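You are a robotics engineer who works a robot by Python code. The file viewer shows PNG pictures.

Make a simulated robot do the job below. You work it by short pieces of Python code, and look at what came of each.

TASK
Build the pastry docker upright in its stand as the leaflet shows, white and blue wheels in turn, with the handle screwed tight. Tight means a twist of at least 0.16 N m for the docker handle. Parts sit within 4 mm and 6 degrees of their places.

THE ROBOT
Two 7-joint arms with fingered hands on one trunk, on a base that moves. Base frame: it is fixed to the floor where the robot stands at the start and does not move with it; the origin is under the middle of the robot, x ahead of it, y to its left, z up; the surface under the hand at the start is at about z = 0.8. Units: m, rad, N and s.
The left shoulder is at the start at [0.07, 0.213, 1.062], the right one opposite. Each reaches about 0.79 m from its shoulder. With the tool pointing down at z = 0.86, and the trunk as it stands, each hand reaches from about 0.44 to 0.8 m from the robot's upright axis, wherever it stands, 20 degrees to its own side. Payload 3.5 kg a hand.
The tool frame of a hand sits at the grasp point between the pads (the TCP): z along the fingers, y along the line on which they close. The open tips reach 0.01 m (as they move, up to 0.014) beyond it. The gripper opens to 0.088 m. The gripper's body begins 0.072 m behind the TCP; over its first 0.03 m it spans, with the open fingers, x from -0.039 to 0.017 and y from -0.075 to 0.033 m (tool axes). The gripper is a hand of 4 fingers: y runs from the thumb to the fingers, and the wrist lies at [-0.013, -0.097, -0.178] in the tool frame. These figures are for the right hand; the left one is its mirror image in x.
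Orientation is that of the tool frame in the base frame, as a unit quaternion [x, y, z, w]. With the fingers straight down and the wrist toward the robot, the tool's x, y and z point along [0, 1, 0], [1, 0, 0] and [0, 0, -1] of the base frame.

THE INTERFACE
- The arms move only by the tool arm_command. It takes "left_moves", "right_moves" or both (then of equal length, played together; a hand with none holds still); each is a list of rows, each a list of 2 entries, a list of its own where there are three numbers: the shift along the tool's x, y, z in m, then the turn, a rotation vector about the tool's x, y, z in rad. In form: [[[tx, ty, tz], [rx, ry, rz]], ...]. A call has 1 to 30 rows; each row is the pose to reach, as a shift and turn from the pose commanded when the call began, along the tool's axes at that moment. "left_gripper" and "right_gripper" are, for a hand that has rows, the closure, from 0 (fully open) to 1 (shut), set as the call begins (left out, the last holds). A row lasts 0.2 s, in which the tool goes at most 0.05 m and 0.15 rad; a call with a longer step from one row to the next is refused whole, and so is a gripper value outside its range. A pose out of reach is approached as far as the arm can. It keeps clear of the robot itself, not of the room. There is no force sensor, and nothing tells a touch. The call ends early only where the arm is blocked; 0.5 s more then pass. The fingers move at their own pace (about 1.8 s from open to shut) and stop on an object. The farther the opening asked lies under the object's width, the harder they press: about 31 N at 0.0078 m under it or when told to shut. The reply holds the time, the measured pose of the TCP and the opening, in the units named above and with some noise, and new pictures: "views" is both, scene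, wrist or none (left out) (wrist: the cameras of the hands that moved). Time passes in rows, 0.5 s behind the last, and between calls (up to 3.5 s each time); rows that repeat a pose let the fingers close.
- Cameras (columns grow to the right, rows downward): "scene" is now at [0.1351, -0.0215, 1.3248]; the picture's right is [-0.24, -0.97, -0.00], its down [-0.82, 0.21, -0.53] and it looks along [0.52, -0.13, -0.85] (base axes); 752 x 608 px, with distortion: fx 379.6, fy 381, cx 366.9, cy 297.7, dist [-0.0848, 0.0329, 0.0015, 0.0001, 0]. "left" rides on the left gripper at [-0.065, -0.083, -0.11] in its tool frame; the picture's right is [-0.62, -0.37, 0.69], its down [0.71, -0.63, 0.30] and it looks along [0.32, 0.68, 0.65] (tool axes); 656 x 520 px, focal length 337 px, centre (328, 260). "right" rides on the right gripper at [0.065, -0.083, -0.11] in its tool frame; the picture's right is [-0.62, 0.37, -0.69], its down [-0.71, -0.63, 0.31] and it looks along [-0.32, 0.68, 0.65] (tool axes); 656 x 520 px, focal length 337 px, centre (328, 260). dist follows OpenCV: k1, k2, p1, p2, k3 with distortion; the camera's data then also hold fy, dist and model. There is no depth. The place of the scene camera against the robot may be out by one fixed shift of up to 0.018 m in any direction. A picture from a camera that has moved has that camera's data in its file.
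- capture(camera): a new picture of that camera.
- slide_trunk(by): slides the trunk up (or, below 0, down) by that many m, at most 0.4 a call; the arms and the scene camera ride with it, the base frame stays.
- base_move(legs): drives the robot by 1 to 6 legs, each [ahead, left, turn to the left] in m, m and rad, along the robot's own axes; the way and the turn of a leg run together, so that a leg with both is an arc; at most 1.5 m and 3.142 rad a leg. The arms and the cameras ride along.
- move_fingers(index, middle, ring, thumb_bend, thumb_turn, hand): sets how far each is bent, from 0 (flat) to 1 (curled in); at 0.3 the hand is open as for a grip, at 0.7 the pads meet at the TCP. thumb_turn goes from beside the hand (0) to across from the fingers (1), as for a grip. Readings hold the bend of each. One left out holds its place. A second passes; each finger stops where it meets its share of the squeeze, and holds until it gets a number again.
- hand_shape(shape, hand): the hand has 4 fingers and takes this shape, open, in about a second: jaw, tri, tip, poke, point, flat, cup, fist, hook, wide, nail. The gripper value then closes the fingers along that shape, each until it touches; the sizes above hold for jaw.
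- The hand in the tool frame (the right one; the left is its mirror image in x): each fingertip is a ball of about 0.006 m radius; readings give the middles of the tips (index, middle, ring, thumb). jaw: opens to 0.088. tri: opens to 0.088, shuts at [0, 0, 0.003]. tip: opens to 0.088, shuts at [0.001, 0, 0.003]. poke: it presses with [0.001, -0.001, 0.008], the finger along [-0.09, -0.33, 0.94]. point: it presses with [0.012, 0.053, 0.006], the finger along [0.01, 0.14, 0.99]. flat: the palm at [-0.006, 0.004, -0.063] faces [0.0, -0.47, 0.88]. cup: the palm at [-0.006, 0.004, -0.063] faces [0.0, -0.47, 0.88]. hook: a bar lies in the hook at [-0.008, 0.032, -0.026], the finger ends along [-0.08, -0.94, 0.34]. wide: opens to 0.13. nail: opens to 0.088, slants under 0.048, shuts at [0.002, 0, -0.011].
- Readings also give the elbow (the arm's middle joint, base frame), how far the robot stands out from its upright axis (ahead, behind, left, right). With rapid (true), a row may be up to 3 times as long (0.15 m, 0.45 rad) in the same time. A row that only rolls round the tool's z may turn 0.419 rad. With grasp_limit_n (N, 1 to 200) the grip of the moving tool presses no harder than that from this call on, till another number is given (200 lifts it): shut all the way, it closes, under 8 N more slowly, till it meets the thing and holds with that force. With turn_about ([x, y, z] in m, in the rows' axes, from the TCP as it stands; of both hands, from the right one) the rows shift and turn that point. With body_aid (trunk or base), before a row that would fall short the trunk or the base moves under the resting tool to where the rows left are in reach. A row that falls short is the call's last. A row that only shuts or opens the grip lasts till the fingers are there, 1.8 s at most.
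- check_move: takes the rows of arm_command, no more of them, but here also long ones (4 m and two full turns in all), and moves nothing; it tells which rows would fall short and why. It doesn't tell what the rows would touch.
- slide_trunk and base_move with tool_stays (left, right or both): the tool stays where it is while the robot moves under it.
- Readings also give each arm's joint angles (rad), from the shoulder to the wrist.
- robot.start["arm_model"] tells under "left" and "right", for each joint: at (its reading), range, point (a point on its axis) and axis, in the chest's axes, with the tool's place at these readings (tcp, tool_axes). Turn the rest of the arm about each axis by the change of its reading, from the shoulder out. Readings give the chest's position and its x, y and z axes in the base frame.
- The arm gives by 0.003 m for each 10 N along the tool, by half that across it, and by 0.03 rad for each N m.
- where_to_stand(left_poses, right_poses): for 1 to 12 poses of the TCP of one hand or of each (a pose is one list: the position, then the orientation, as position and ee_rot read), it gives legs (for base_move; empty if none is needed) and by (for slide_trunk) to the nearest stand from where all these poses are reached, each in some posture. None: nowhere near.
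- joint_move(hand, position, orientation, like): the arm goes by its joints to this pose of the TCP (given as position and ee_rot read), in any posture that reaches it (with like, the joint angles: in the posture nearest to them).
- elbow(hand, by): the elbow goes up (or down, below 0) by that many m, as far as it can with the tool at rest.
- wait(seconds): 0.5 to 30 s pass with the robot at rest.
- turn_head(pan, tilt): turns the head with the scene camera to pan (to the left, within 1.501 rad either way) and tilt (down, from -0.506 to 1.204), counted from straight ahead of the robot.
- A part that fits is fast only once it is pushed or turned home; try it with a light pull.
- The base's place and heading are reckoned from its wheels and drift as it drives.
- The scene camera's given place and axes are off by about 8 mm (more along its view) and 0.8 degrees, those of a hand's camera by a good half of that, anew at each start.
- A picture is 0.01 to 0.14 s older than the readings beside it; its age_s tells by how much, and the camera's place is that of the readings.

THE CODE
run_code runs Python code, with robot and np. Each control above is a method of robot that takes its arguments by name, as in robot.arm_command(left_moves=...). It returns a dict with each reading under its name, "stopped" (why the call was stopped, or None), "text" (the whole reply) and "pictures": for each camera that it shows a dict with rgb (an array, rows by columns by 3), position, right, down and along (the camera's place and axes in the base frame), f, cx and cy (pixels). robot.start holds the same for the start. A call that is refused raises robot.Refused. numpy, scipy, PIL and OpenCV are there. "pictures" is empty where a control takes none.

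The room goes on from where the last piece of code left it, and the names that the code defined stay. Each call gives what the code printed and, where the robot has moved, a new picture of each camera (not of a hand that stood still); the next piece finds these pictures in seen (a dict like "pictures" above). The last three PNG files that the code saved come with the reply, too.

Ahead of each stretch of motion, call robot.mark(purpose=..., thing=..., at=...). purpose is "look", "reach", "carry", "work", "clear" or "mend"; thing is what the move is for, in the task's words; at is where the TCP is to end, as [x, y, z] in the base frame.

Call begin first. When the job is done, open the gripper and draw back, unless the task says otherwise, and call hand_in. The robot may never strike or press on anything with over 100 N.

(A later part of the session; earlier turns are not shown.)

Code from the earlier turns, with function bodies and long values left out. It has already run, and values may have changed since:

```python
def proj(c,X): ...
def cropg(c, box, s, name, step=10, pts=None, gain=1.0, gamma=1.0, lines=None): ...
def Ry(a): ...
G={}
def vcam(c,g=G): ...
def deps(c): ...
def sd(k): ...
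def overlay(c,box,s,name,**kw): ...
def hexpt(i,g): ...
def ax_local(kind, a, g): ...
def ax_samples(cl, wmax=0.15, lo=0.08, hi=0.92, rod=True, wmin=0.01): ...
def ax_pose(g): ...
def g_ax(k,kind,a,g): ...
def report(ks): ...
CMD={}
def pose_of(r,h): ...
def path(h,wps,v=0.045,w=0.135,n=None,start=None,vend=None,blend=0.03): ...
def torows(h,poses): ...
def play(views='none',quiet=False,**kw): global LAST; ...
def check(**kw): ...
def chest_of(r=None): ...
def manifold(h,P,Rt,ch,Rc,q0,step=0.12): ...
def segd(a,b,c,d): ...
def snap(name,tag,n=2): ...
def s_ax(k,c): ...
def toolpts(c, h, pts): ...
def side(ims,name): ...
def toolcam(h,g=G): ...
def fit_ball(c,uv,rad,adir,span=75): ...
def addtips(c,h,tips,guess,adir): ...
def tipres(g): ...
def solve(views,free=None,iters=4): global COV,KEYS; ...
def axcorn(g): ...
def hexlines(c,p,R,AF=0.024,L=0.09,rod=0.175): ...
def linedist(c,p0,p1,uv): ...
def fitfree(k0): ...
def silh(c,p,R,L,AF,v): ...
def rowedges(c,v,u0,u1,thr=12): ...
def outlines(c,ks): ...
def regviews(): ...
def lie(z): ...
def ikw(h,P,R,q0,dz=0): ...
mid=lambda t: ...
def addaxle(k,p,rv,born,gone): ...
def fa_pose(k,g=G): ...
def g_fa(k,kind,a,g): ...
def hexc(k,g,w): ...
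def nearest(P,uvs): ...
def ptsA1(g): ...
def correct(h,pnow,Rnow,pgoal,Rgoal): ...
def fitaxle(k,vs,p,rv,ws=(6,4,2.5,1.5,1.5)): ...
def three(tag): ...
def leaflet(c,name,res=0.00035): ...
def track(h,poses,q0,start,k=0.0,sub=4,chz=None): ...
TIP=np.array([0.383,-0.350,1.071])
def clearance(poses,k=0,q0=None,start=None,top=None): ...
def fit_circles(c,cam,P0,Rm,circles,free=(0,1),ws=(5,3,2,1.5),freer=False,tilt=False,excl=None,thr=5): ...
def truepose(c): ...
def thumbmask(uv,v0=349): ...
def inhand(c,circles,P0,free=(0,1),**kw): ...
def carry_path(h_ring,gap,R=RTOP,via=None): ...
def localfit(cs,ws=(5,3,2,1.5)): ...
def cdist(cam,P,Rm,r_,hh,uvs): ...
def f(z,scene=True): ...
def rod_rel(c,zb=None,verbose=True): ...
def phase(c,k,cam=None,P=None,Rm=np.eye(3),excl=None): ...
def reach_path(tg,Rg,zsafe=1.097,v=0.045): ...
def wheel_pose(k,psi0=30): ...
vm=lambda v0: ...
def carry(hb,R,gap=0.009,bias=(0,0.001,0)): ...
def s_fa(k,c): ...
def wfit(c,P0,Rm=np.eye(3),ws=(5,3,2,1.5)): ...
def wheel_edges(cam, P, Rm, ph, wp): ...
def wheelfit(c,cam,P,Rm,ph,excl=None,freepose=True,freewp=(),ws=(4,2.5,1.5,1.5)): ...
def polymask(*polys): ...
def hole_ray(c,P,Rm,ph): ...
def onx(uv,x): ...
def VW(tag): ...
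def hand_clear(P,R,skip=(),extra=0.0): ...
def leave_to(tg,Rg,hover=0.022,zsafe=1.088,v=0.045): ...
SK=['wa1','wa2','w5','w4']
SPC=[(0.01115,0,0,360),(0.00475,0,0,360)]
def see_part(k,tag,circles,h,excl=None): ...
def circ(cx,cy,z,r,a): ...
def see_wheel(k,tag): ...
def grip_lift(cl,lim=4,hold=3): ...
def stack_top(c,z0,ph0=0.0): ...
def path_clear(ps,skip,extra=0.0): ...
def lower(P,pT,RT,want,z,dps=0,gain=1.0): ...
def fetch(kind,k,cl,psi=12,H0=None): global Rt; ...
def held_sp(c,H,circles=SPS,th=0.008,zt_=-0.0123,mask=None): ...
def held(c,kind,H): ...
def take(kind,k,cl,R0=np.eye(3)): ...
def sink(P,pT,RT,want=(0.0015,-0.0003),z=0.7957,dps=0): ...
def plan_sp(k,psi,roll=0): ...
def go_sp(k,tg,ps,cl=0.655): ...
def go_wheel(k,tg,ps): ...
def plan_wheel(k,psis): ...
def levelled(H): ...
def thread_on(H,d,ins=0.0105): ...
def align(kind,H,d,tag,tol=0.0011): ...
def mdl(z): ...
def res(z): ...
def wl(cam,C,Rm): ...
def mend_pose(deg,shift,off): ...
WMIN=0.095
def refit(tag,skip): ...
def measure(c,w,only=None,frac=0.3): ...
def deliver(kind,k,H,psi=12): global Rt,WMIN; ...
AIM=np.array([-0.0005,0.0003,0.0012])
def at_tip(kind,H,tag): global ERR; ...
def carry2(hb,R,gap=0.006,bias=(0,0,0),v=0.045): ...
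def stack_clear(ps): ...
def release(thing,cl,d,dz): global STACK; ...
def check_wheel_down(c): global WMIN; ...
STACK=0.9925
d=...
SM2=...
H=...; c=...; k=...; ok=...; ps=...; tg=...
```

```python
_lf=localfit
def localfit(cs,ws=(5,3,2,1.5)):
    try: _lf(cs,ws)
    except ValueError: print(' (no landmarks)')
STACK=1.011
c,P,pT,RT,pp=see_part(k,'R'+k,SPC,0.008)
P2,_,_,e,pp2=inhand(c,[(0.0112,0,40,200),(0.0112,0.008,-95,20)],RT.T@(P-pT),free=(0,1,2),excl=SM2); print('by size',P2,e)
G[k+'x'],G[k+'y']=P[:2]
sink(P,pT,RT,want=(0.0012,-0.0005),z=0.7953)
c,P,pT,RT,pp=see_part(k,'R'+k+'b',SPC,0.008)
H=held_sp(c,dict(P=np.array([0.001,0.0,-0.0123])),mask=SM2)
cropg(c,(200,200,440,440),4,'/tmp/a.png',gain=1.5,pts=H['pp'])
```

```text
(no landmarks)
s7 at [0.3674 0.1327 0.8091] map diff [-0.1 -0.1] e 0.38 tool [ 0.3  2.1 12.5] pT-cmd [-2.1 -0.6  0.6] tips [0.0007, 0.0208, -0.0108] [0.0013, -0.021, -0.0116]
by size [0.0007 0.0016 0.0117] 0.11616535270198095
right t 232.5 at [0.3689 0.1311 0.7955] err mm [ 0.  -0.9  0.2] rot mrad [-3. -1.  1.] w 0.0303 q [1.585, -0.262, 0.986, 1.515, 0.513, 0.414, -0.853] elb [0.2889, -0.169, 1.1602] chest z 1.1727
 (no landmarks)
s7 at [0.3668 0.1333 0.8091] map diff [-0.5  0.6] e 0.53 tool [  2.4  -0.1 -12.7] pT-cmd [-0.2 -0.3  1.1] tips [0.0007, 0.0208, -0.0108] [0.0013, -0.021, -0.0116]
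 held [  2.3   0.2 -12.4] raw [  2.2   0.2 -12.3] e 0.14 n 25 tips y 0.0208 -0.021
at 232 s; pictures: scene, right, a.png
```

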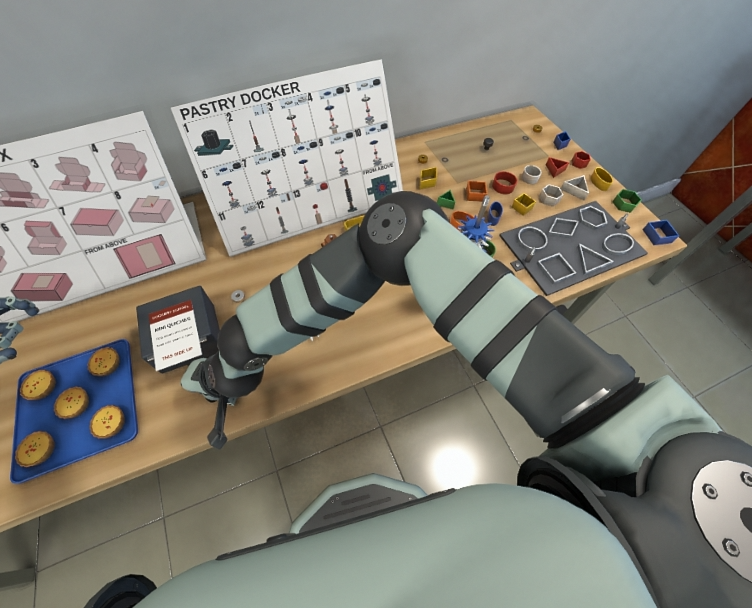

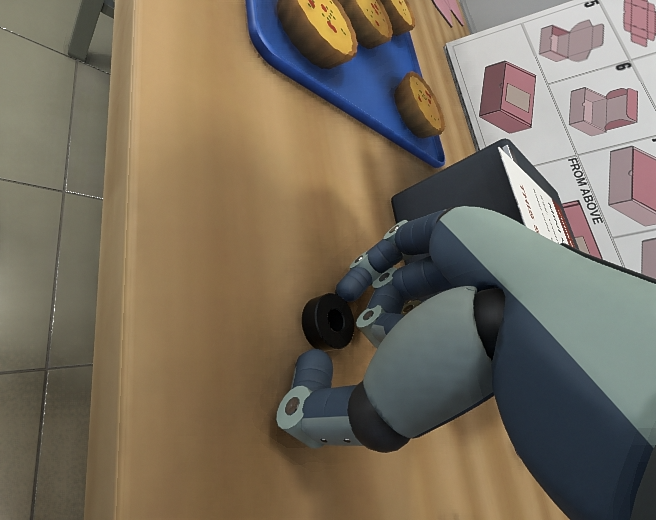

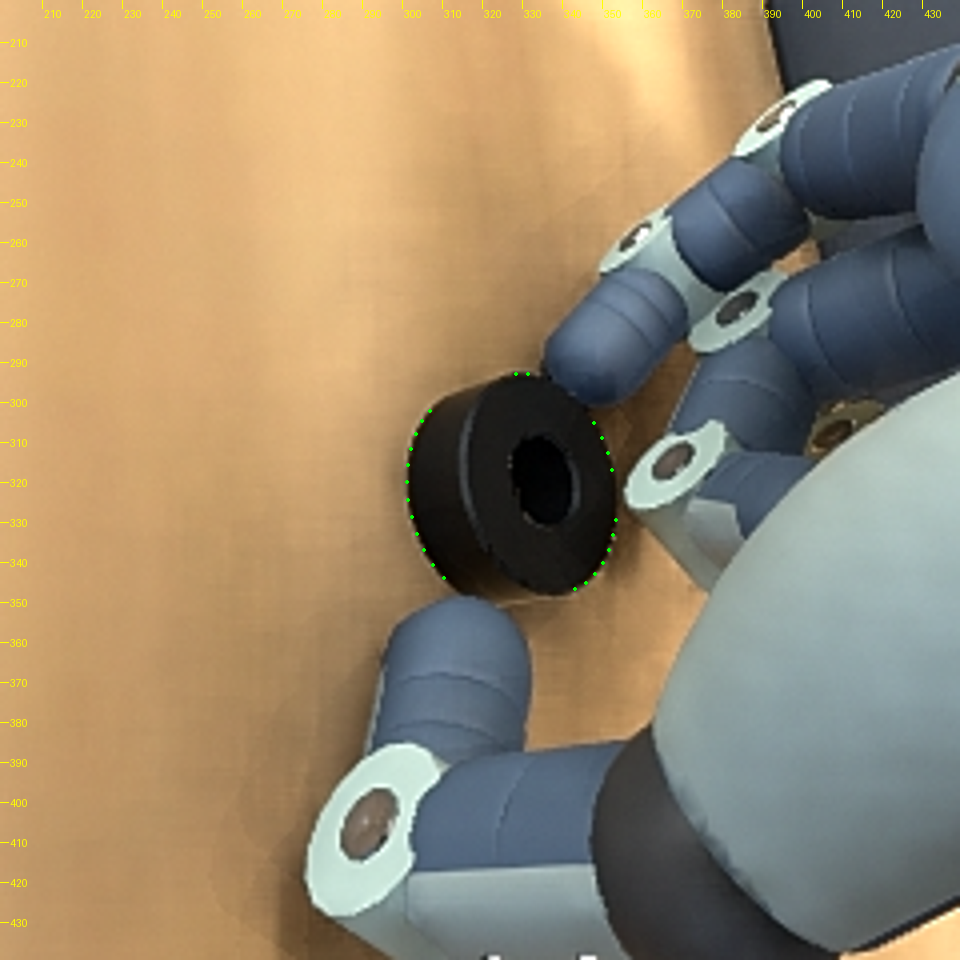

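```python
GSH=np.zeros(3)
def grip_lift(cl,lim=4,hold=3):
    global GSH
    p0,R_=CMD['right']; p0=p0+R_@GSH; GSH=np.zeros(3)
    return play(right=[(p0,R_)]*hold+[(p0+[0,0,0.005],R_),(p0+[0,0,0.013],R_)],right_gripper=cl,grasp_limit_n=lim)
GSH=np.array([0.0008,0.0003,0])
r=robot.mark(purpose='reach',thing='spacer',at=list(map(float,CMD['right'][0])))
_take=take
def take(kind,k,cl,R0=np.eye(3)):
    return _take(kind,k,cl,R0)
p0,R_=CMD['right']
robot.mark(purpose='carry',thing='spacer',at=[0.383,-0.350,1.06])
r=grip_lift(0.785,hold=4)
c=snap('right','G'+k,2); H=held(c,'spacer',dict(P=np.array([0.0012,-0.001,-0.0123]),R0=np.eye(3)))
cropg(c,(240,220,440,440),4,'/tmp/b.png',gain=1.5,pts=H['pp'])
ok=H['e']<0.5 and abs(H['P'][0]-0.0014)<0.002 and len(H['pp'])>=15
if ok: c,H,d,ok=deliver('spacer',k,H,psi=22); print(ok)
```

```text
right t 234.6 at [0.3679 0.1326 0.8086] err mm [-0.6 -0.2  0.3] rot mrad [-2.  1. -2.] w 0.0191 q [1.597, -0.25, 1.025, 1.534, 0.548, 0.415, -0.85] elb [0.2894, -0.1729, 1.1677] chest z 1.174
 held [  1.9  -0.4 -12.2] raw [  1.9  -0.5 -12.3] e 0.16 n 19 tips y 0.015 -0.0161
18 min arm-axle 0.209, end q [ 2.31  1.21  1.21  1.99  1.14 -0.19 -1.23] elbow [ 0.06 -0.51  1.25] margin 0.17 err 0.0002 ('box', np.float64(32.9))
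 held [  2.   -1.1 -12.6] raw [  1.8  -0.9 -12.3] e 0.15 n 19 tips y 0.0141 -0.0171
 hole bottom - aim [ 0.4 -0.9 11. ] axis deg [-0.1  0.2] pT-cmd [ 0.2 -0.1  0.1] marks [('s2', 24), ('b1', 12), ('w2', 20), ('st', 19), ('A7', 28)]
  thread edge -13.3
 held [  2.2  -0.7 -12.6] raw [  2.   -0.4 -12.3] e 0.11 n 19 tips y 0.0141 -0.0165
 hole bottom - aim [ 0.9 -0.3  4. ] axis deg [-0.1  0.1] pT-cmd [ 0.2 -0.4  1.1] marks [('s2', 24), ('b1', 13), ('w2', 20), ('st', 20), ('A7', 28)]
 held [  1.9  -1.  -12.7] raw [  1.6  -0.7 -12.3] e 0.12 n 18 tips y 0.0141 -0.0171
 hole bottom - aim [ 0.  -0.7 -4.6] axis deg [-0.1  0.1] pT-cmd [-0.3 -0.3  2. ] marks [('s2', 24), ('b1', 15), ('w2', 20), ('st', 20), ('A7', 28)]
  shift px 1.0 tilt change 0.0
True
at 240 s; pictures: scene, right, b.png, a.png
```

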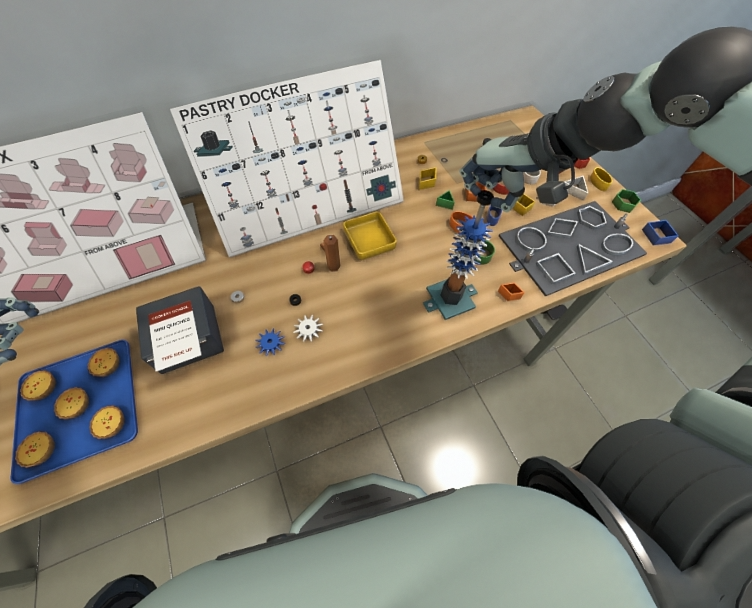

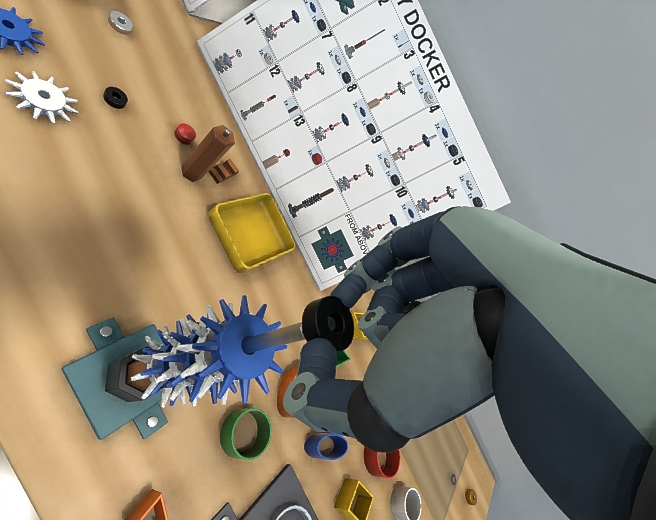

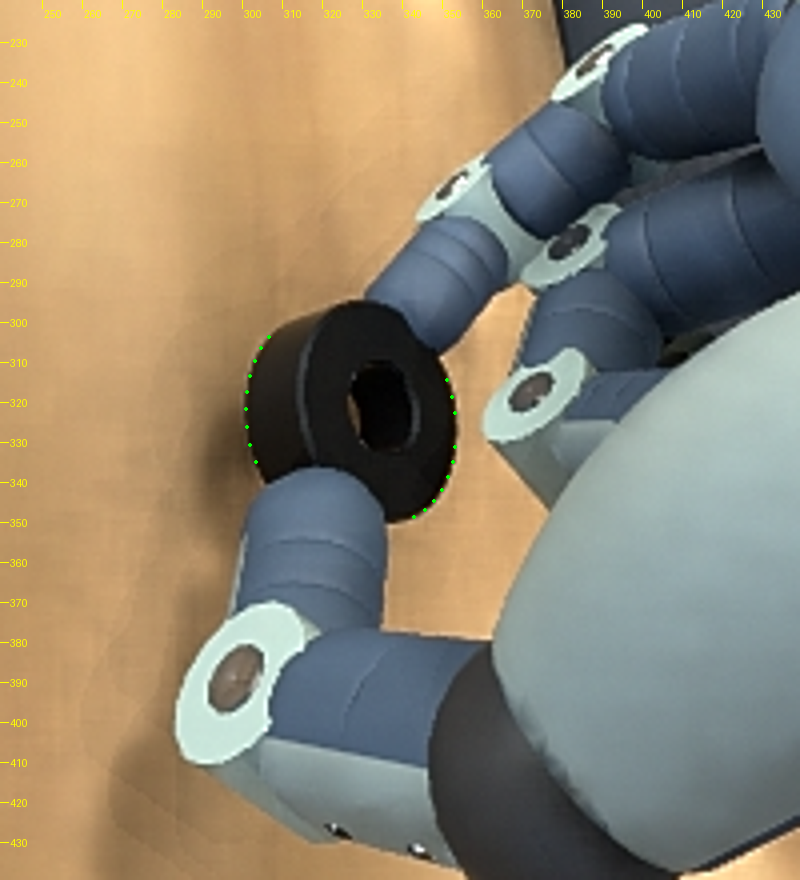

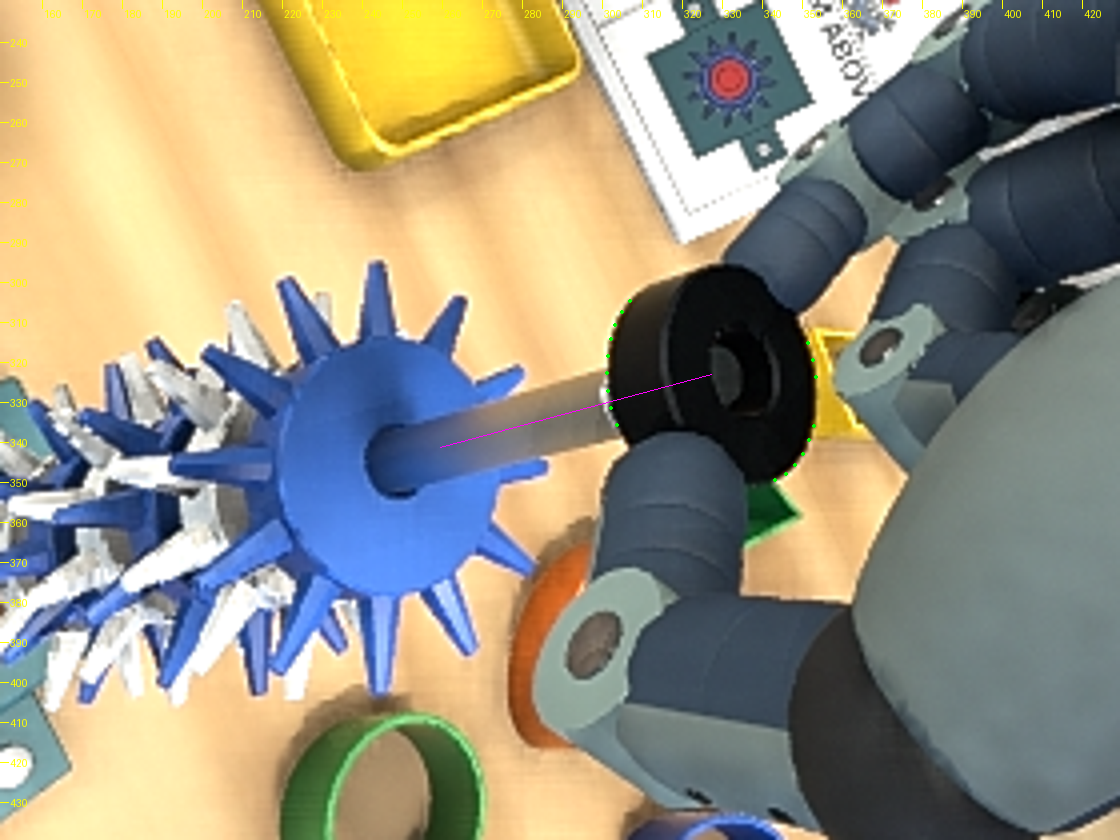

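```python
c=release('spacer',0.45,d,0.009)
k='w2'; tg,RG,ps=plan_wheel(k,(10,)); print(stack_clear(ps))
c,ok=go_wheel(k,tg,ps); print(ok)
if ok: c,H,ok=take('wheel',k,0.635)
if ok: c,H,d,ok=deliver('wheel',k,H); print(ok)
```

```text
w2 10.1 13 min arm-axle 0.156, end q [ 1.69  0.14  0.98  1.8   0.78  0.63 -0.33] elbow [ 0.29 -0.29  1.19] margin 0.34 err 0.0002 ('s2', np.float64(19.1))
64.4
right t 245.3 at [ 0.428  -0.0628  0.8227] err mm [1.1 2.2 1.7] rot mrad [-6.  2.  1.] w 0.0491 q [1.653, 0.171, 1.028, 1.803, 0.822, 0.651, -0.367] elb [0.2855, -0.2986, 1.1856] chest z 1.1773
w2 at [ 0.4271 -0.0633  0.8113] map diff [-0.8  1.6] e 0.35 phase -4.9 yaw err 0.0 tool [ 0.8 -2.8 10. ] pT-cmd [3.2 1.3 0.2]
right t 246.1 at [ 0.4266 -0.0639  0.7961] err mm [0.8 0.7 0.9] rot mrad [-6.  2.  1.] w 0.049 q [1.604, 0.157, 0.981, 1.763, 0.75, 0.682, -0.408] elb [0.2896, -0.2916, 1.1702] chest z 1.1773
w2 at [ 0.4272 -0.0634  0.8113] map diff [ 0.1 -0.1] e 0.37 phase -4.7 yaw err 0.2 tool [  0.9  -0.6 -14.3] pT-cmd [2.1 0.3 1.8]
True
right t 248.0 at [ 0.4255 -0.0661  0.8099] err mm [-0.3 -1.5  1.7] rot mrad [-6.  2.  1.] w 0.0362 q [1.632, 0.164, 0.998, 1.792, 0.785, 0.67, -0.38] elb [0.2888, -0.2968, 1.1798] chest z 1.1773
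 held [  0.8  -1.  -11.8] raw [  0.6  -0.9 -11.6] tilt [-2.9  3.8] ph 15.2 e 0.25 tips y 0.0232 -0.0254
14 min arm-axle 0.155, end q [ 2.42  1.12  1.08  2.04  1.17 -0.09 -1.06] elbow [ 0.07 -0.5   1.28] margin 0.27 err 0.0002 ('s2', np.float64(45.3))
 held [  0.7  -0.9 -11.8] raw [  0.6  -0.9 -11.8] tilt [-2.5  4.6] ph 14.9 e 0.18 tips y 0.0232 -0.025
 hole bottom - aim [ 1.4 -1.4 10.1] axis deg [-0.2  0. ] pT-cmd [ 0.4 -0.7 -0.4] marks [('s2', 24), ('st', 16), ('A7', 26)]
  thread edge -13.4
 held [  0.7  -0.9 -11.9] raw [  0.8  -1.  -12. ] tilt [-2.4  4.7] ph 14.9 e 0.15 tips y 0.0232 -0.025
 hole bottom - aim [-0.1 -0.   3.6] axis deg [-0.4  0.1] pT-cmd [-0.3 -0.2  0.1] marks [('s2', 24), ('st', 16), ('A7', 27)]
 held [  0.7  -0.9 -11.9] raw [  0.9  -1.1 -12.1] tilt [-2.1  4.7] ph 14.8 e 0.17 tips y 0.0232 -0.025
 hole bottom - aim [-0.2  0.4 -4.2] axis deg [-0.6  0. ] pT-cmd [-0.7  0.4  1.4] marks [('s2', 24), ('st', 17), ('A7', 28)]
  shift px 0.1 tilt change 0.2
True
at 253 s; pictures: scene, right, c.png, b.png, a.png
```

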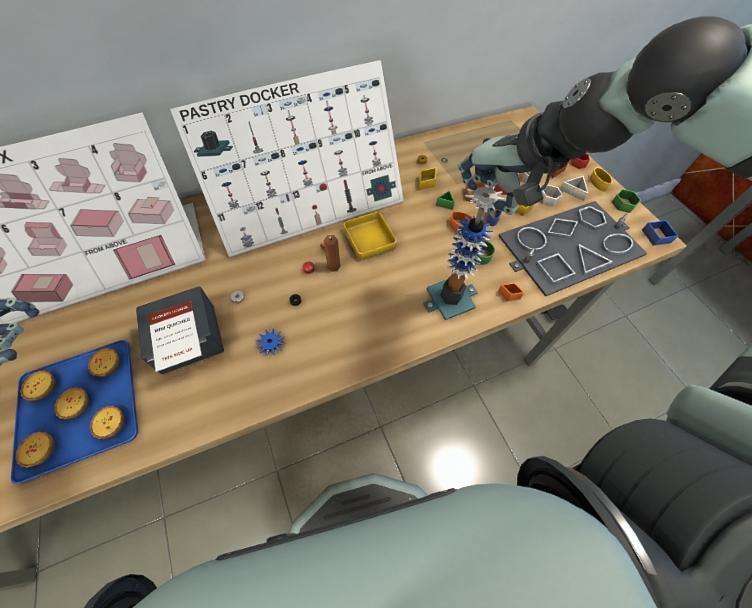

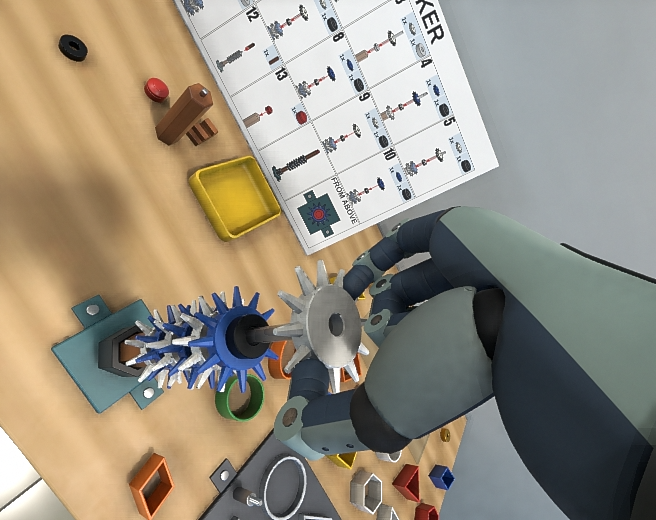

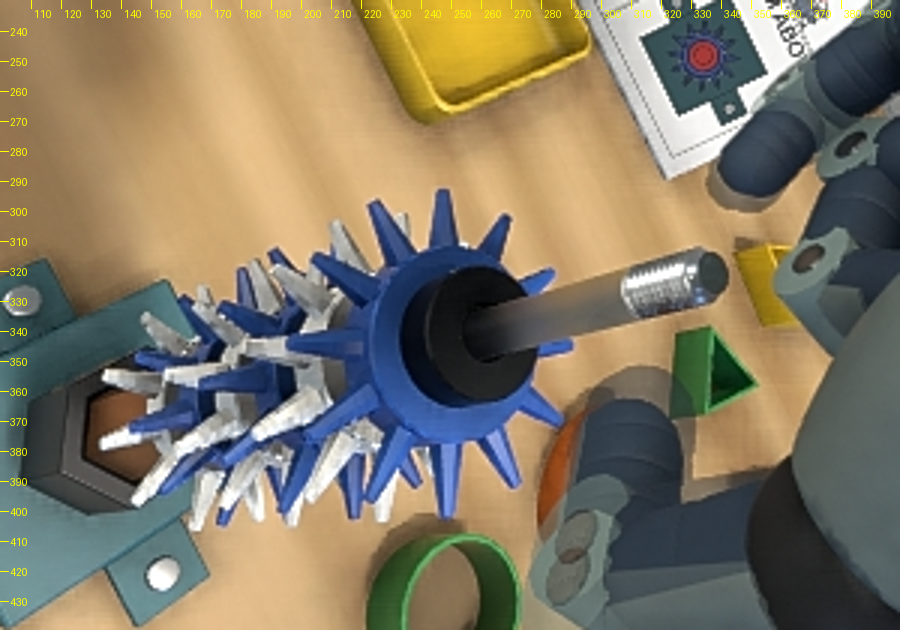

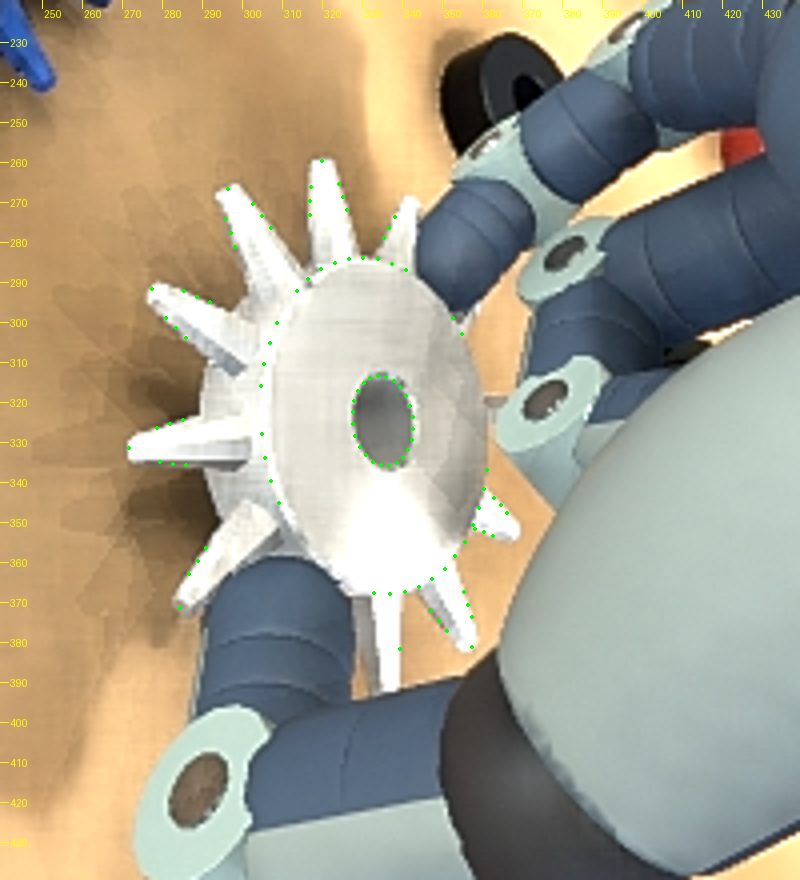

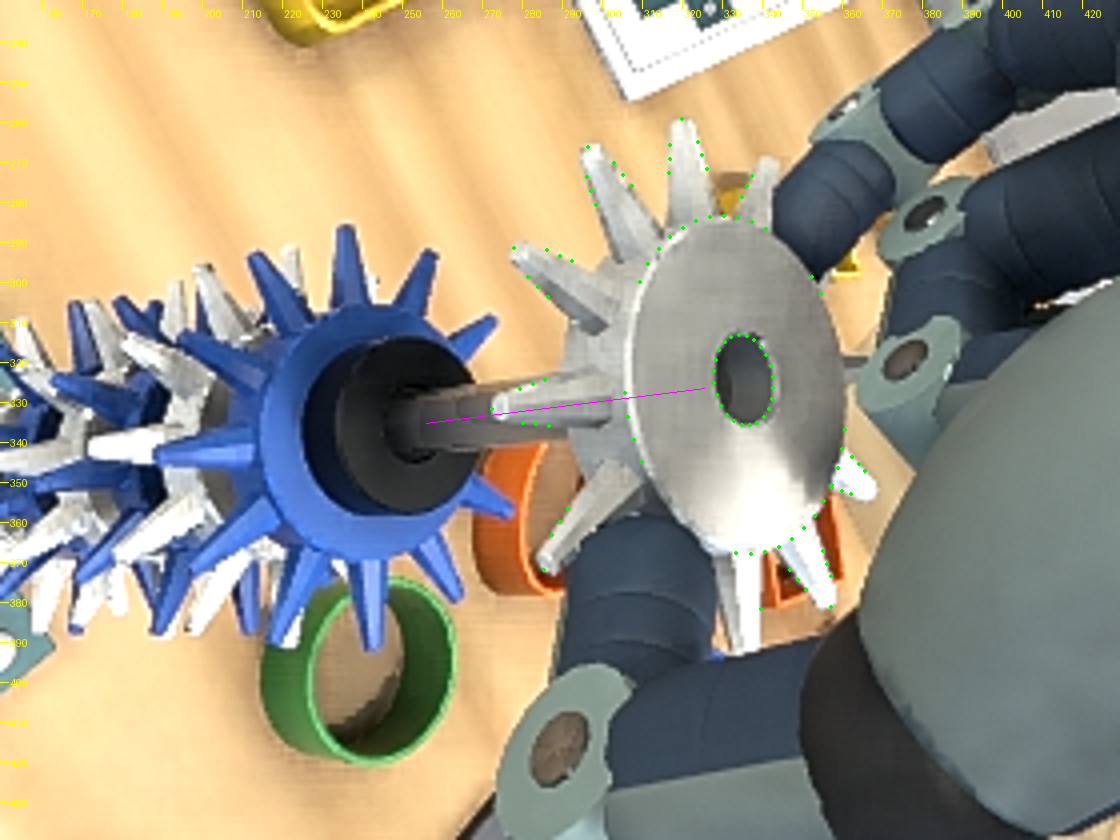

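```python
c=release('white wheel',0.44,d,0.0100); WMAX=0.16; ok=check_wheel_down(c)
if ok:
    k='s2'; tg,RG,ps=plan_sp(k,8); print(stack_clear(ps))
    c,ok=go_sp(k,tg,ps); H=held_sp(c,dict(P=np.array([0.001,0.0,-0.0123])),mask=SM2); print(ok)
    ok=abs(H['P'][0]-0.0012)<0.0012
WMAX=0.156
if ok: c,H,ok=take('spacer',k,0.785)
if ok: c,H,d,ok=deliver('spacer',k,H,psi=15); print(ok)
```

```text
stack top [ 0.3823 -0.3495  1.0303] axis [ 0.     -0.0066 -1.    ] phase 3.5 e 0.23
top on axis z 1.0291 expected 1.03
s2 8 13 min arm-axle 0.152, end q [ 1.64  0.08  1.    1.48  0.72  0.46 -0.5 ] elbow [ 0.29 -0.27  1.18] margin 0.24 err 0.0002 ('cap', np.float64(37.2))
56.9
right t 257.0 at [ 0.4972 -0.0614  0.8199] err mm [-0.8  1.2 -1.1] rot mrad [-2.  1.  5.] w 0.0304 q [1.623, 0.106, 1.03, 1.494, 0.733, 0.485, -0.52] elb [0.2916, -0.2803, 1.1765] chest z 1.1754
s2 at [ 0.4972 -0.0604  0.8091] map diff [-0.7  0.3] e 0.38 tool [ 0.9 -0.2 11. ] pT-cmd [-0.5  1.4 -1. ] tips [0.0005, 0.0207, -0.0108] [0.0021, -0.0226, -0.011]
right t 258.0 at [ 0.4976 -0.0614  0.7954] err mm [-0.   1.  -0.1] rot mrad [-2.  1.  5.] w 0.0304 q [1.567, 0.098, 1.009, 1.447, 0.682, 0.504, -0.562] elb [0.2901, -0.2762, 1.1585] chest z 1.1751
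s2 at [ 0.4965 -0.0595  0.8091] map diff [-0.7  1. ] e 0.45 tool [  2.6  -0.9 -13.6] pT-cmd [ 0.2  0.5 -0.1] tips [0.0005, 0.0207, -0.0108] [0.0021, -0.0226, -0.011]
 held [  2.1  -0.2 -12.9] raw [  1.6   0.3 -12.3] e 0.24 n 25 tips y 0.0207 -0.0226
False
right t 259.7 at [ 0.496  -0.0607  0.8061] err mm [-1.6  1.7 -2.4] rot mrad [-2.  1.  5.] w 0.0183 q [1.592, 0.105, 1.021, 1.471, 0.709, 0.499, -0.545] elb [0.2878, -0.2746, 1.1638] chest z 1.1752
 held [  1.7  -0.8 -12.3] raw [  1.7  -0.7 -12.3] e 0.17 n 19 tips y 0.0139 -0.0159
15 min arm-axle 0.151, end q [ 2.37  1.2   1.14  2.03  1.14 -0.12 -1.08] elbow [ 0.06 -0.51  1.26] margin 0.30 err 0.0002 ('cap', np.float64(51.8))
 held [  1.6  -0.9 -12. ] raw [  1.8  -1.1 -12.3] e 0.15 n 21 tips y 0.015 -0.0168
 hole bottom - aim [ 0.9 -1.8 10.6] axis deg [-0.2 -0. ] pT-cmd [ 0.2 -0.9  0.4] marks [('st', 20), ('A7', 28)]
  thread edge -14.0
 held [  1.6  -0.9 -12. ] raw [  1.8  -1.2 -12.3] e 0.08 n 21 tips y 0.015 -0.0168
 hole bottom - aim [0.1 0.7 5.1] axis deg [-0.2  0. ] pT-cmd [-0.3  0.5  2.5] marks [('st', 14), ('A7', 28)]
 held [  1.6  -0.9 -12. ] raw [  1.8  -1.1 -12.3] e 0.1 n 21 tips y 0.015 -0.0168
 hole bottom - aim [-0.2 -0.6 -7.4] axis deg [-0.2 -0. ] pT-cmd [-0.8 -0.4  0.5] marks [('st', 16), ('A7', 28)]
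  shift px 0.1 tilt change 0.0
True
at 265 s; pictures: scene, right, c.png, b.png, a.png
```

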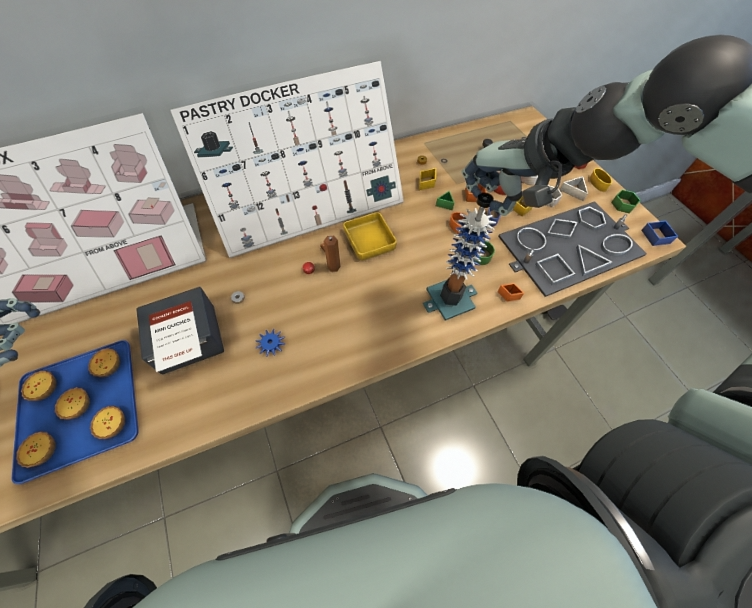

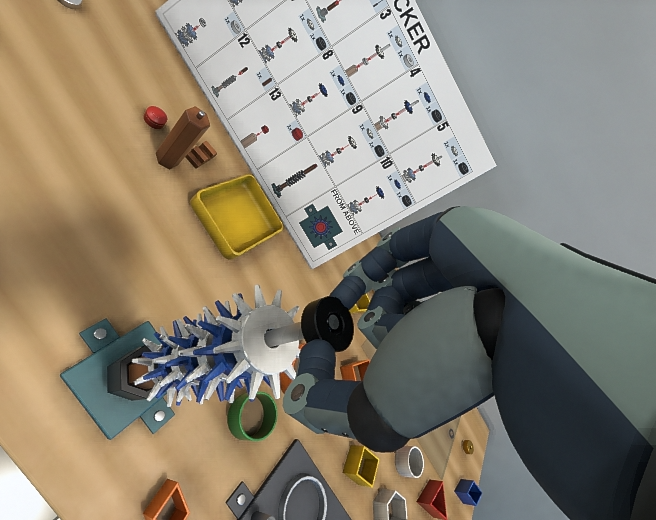

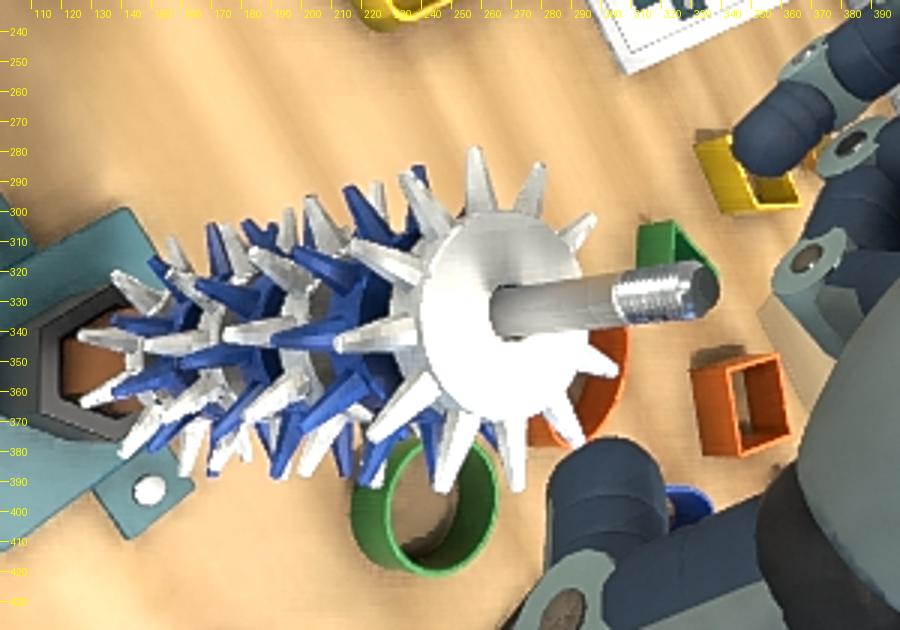

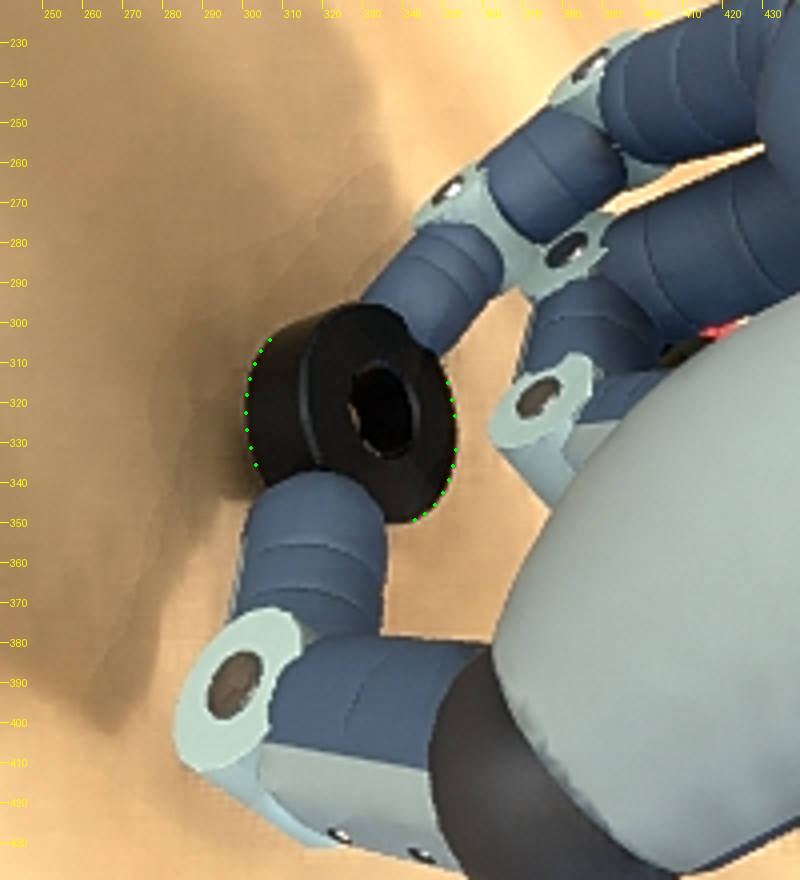

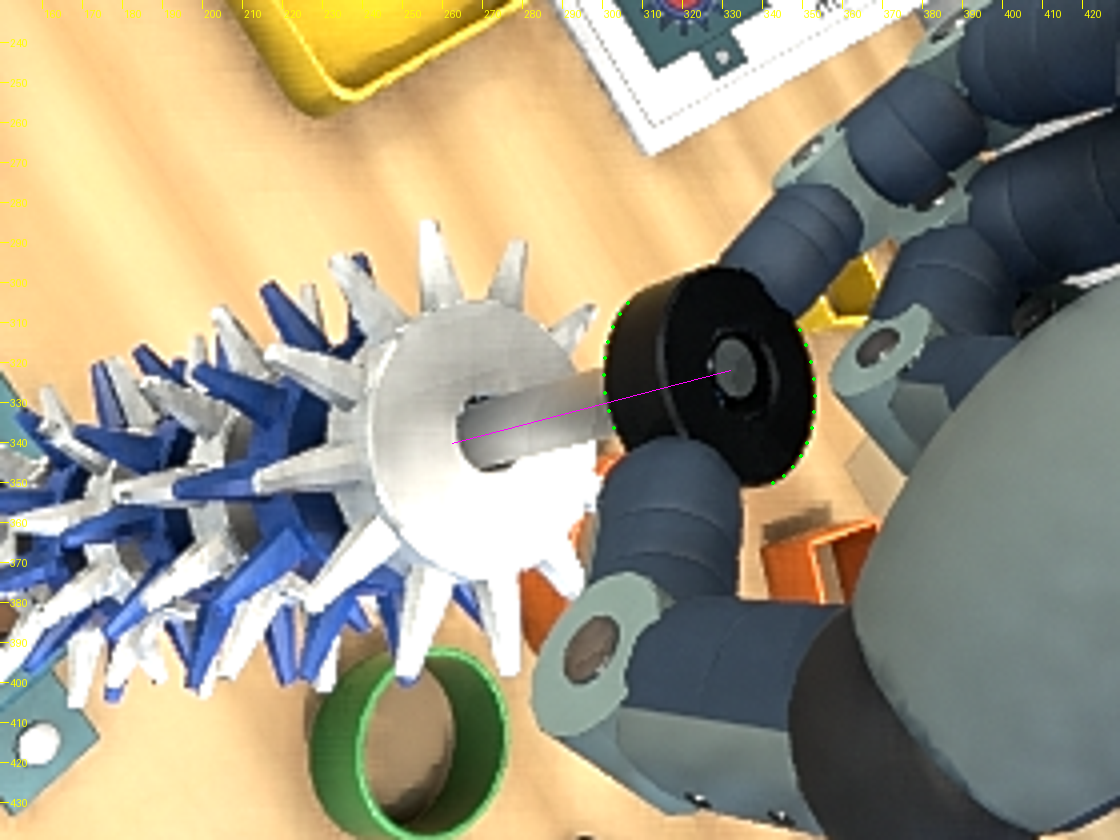

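```python
STACK=1.0295
c=release('spacer',0.45,d,0.009)
WMIN=STACK-0.896+0.002; WMAX=0.17
cref=snap('right','ref7',3); cref['skip']=tuple(SK); localfit([cref]); print([(m[0],len(m[1])) for m in cref['M']],rod_rel(cref)[:2],truepose(cref)[0]-CMD['right'][0])
q=vcam(cref)
def mark_mask(q,umax):
    u0=proj(q,np.array([TIP[0],TIP[1],1.034])); 
    return lambda uv:(uv[:,0]>umax)|(np.linalg.norm((uv-u0)/[25,25],axis=1)<1)
def stack_mark(c,ref,umax=272):
    q=vcam(c)
    P,Rm,ph,_,e,pp=wheelfit(c,q,ref['P'],np.diag([1,-1,-1.]),ref['ph'],excl=mark_mask(q,umax),freepose=False)
    return dict(P=P,ph=ph,e=e,pp=pp)
REF=stack_mark(cref,dict(P=np.array([0.383,-0.350,1.0293]),ph=-np.radians(3.5))); print(REF['P'],np.degrees(REF['ph']),REF['e'],len(REF['pp']))
for t_ in ('Ts2','Ts2_0','Ts2on'):
    o=stack_mark(VW(t_),REF); print(t_,np.round(1000*(o['P']-REF['P']),2),round(np.degrees(o['ph']),1),round(o['e'],2))
cropg(cref,(180,250,380,420),5,'/tmp/a.png',gain=1.2,pts=REF['pp'],lines=[proj(q,np.array([TIP,TIP-[0,0,0.03]]))])
```

```text
[('st', 16), ('A7', 28)] (np.float64(-0.012909391362604827), np.float64(0.27734066261975215)) [-0.0012 -0.0008  0.0006]
[ 0.3827 -0.3504  1.0293] -2.7379829081814084 0.3833314653782707 70
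Ts2 [-0.26  0.68  0.  ] -3.6 0.2
Ts2_0 [0.71 0.37 0.  ] -3.9 0.33
Ts2on [-0.06  0.82  0.  ] -3.8 0.23
at 266 s; pictures: scene, right, c.png, a.png
```

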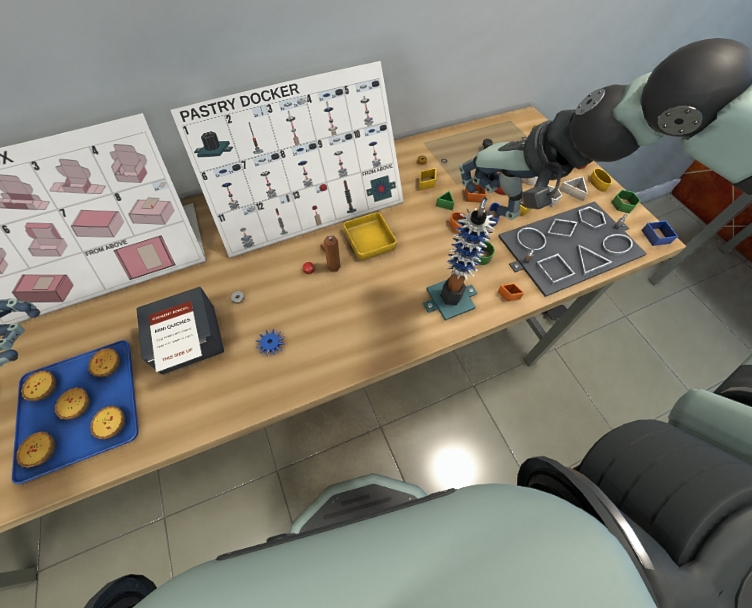

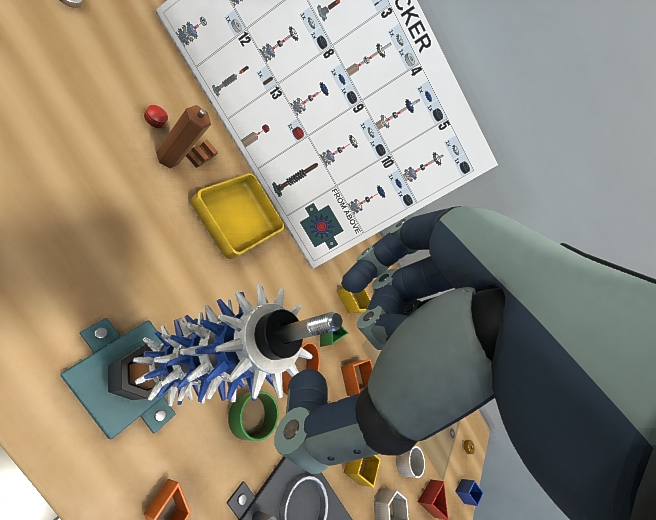

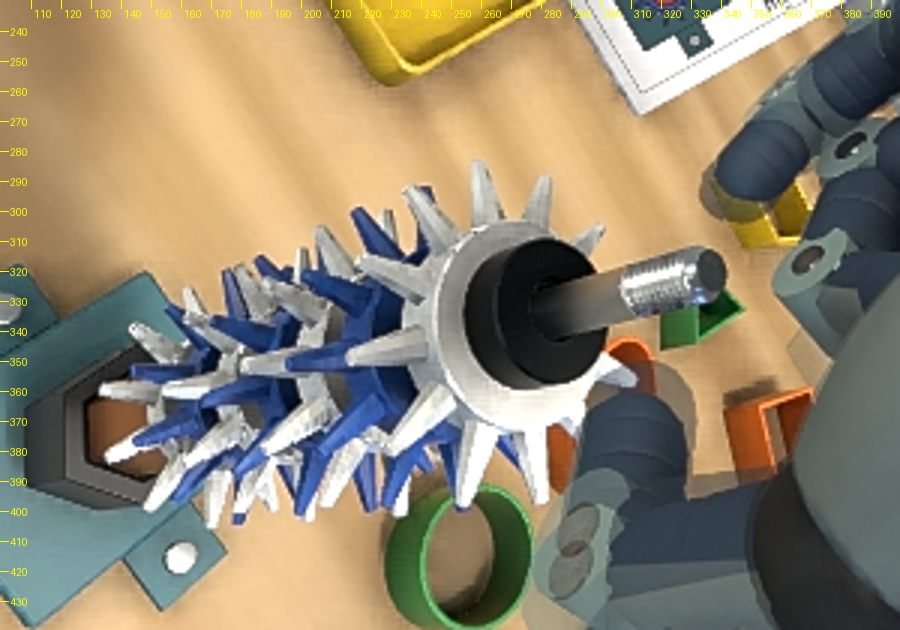

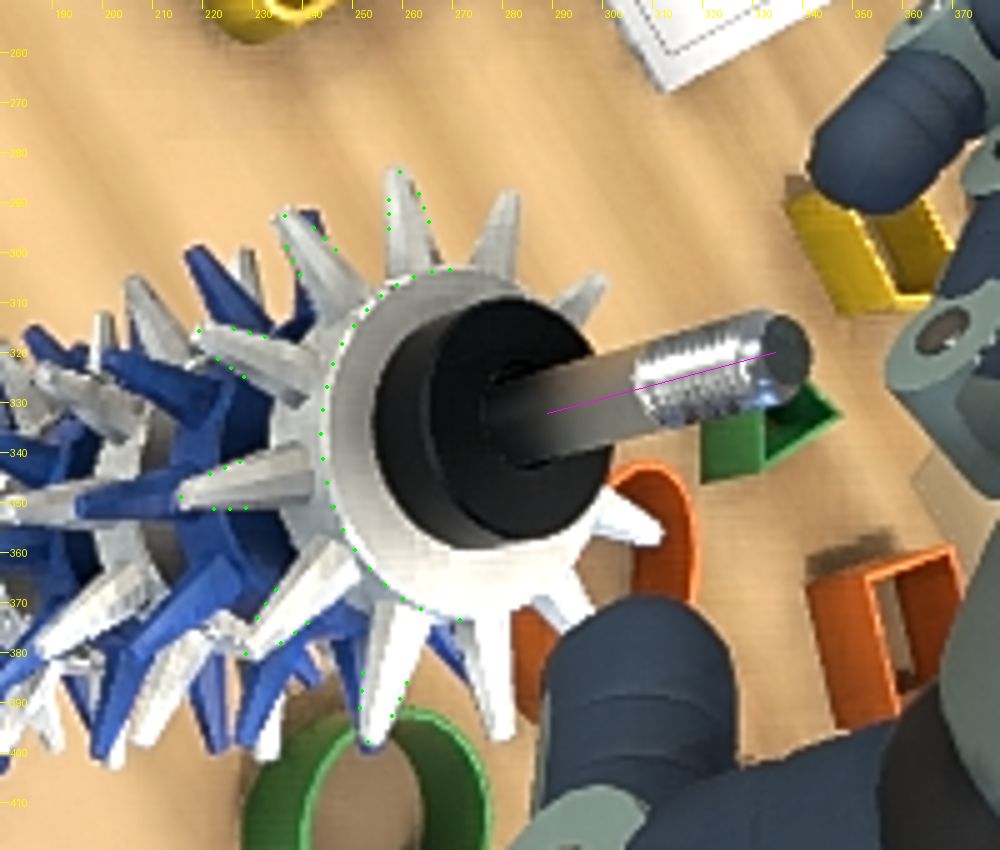

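```python
_at_tip=at_tip
def at_tip(kind,H,tag):
    global ERR
    c=snap('right',tag,2); c['skip']=tuple(SK+['A7']); H=held(c,kind,H); localfit([c]); pT,RT=truepose(c)
    o=stack_mark(c,REF,umax=UMAX); dl=o['P']-REF['P']; u=TIP-vcam(c)['position']; u[2]=0; u/=np.linalg.norm(u); du=dl@u
    corr=dl-0.75*du*u; pT=pT-corr
    d=pT+RT@H['hb']-TIP-AIM; ax=RT@H['Rm'][:,2]; ERR=(pT-CMD['right'][0])[:2]
    print(' hole bottom - aim',np.round(1000*d,1),'axis deg',np.round(np.degrees(ax[:2]),1),'pT-cmd',np.round(1000*(pT-CMD['right'][0]),1),'mark',np.round(1000*dl[:2],1),round(o['e'],2),len(o['pp']),[(m[0],len(m[1])) for m in c['M']])
    cropg(c,(150,230,430,440),4,'/tmp/a.png',gain=1.4,pts=np.vstack([H['pp'],o['pp']]),lines=[proj(vcam(c),np.array([TIP,TIP-[0,0,0.03]])+corr)])
    return c,H,d
UMAX=266
k='b1'; tg,RG,ps=plan_wheel(k,(16,)); print(stack_clear(ps))
c,ok=go_wheel(k,tg,ps); print(ok)
if ok: c,H,ok=take('wheel',k,0.635)
if ok: c,H,d,ok=deliver('wheel',k,H); print(ok)
```

```text
b1 16.1 14 min arm-axle 0.190, end q [ 1.66 -0.06  1.01  1.64  0.79  0.56 -0.35] elbow [ 0.29 -0.23  1.19] margin 0.29 err 0.0002 ('box', np.float64(60.7))
48.8
right t 269.3 at [0.4261 0.01   0.8198] err mm [-0.8  0.1 -1.2] rot mrad [-3. -0. -3.] w 0.0486 q [1.653, -0.047, 1.023, 1.662, 0.805, 0.583, -0.354] elb [0.2922, -0.2341, 1.1822] chest z 1.1739
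 (no landmarks)
b1 at [0.4279 0.0105 0.8113] map diff [-0.   0.6] e 0.18 phase 1.1 yaw err 0.3 tool [1.1 0.1 7.5] pT-cmd [ 1.2 -0.5 -2.3]
right t 270.3 at [0.4267 0.0087 0.7964] err mm [-0.6 -1.2  1.2] rot mrad [-4. -2. -2.] w 0.0482 q [1.59, -0.052, 0.993, 1.609, 0.744, 0.609, -0.419] elb [0.2938, -0.2294, 1.1655] chest z 1.177
 (no landmarks)
b1 at [0.4274 0.0121 0.8113] map diff [-0.5  1.6] e 0.3 phase 1.2 yaw err -0.2 tool [  1.3  -1.3 -14.4] pT-cmd [1.8 1.3 1.7]
True
right t 271.7 at [0.4272 0.0085 0.8073] err mm [-0.1 -1.4 -0.9] rot mrad [-4.  5. -2.] w 0.0373 q [1.618, -0.042, 1.009, 1.639, 0.771, 0.597, -0.398] elb [0.2933, -0.2345, 1.1753] chest z 1.1758
 held [ -0.   -0.6 -11.3] raw [  0.5  -1.2 -12.1] tilt [-3.8  3. ] ph 14.4 e 0.17 tips y 0.024 -0.0248
16 min arm-axle 0.187, end q [ 2.43  1.11  1.08  2.04  1.18 -0.11 -1.04] elbow [ 0.07 -0.5   1.28] margin 0.25 err 0.0002 ('box', np.float64(62.5))
 held [  0.9  -0.9 -11.8] raw [  1.1  -1.1 -12. ] tilt [-3.4  5.3] ph 14.9 e 0.2 tips y 0.0236 -0.0253
 hole bottom - aim [-1.2 -0.3 11.5] axis deg [-0.3  1. ] pT-cmd [-1.5 -0.7  0.5] mark [0.2 0.3] 0.22 99 [('st', 16)]
  thread edge -13.4
 held [  0.9  -0.9 -11.9] raw [  1.1  -1.2 -12.1] tilt [-3.3  5.4] ph 14.9 e 0.2 tips y 0.0236 -0.0253
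 hole bottom - aim [ 0.8 -0.7  1.8] axis deg [-0.5  0.9] pT-cmd [-0.5 -0.8 -0.7] mark [0.  0.7] 0.23 87 [('st', 16)]
 held [  0.9  -0.9 -11.8] raw [  1.1  -1.1 -12.1] tilt [-3.3  5.3] ph 14.9 e 0.19 tips y 0.0236 -0.0253
 hole bottom - aim [0.2 0.5 3.2] axis deg [-0.5  0.9] pT-cmd [-0.4 -0.1  0.8] mark [0.  0.4] 0.31 88 [('st', 16)]
 held [  0.9  -0.9 -11.9] raw [  1.1  -1.2 -12.2] tilt [-3.2  5.2] ph 15.1 e 0.18 tips y 0.0236 -0.0253
 hole bottom - aim [-0.8 -0.4 -5.6] axis deg [-0.4  0.6] pT-cmd [-1.5 -0.4  0.6] mark [-0.1  0.8] 0.2 74 [('st', 17)]
  shift px 0.1 tilt change 0.1
True
at 278 s; pictures: scene, right, b.png, a.png
```

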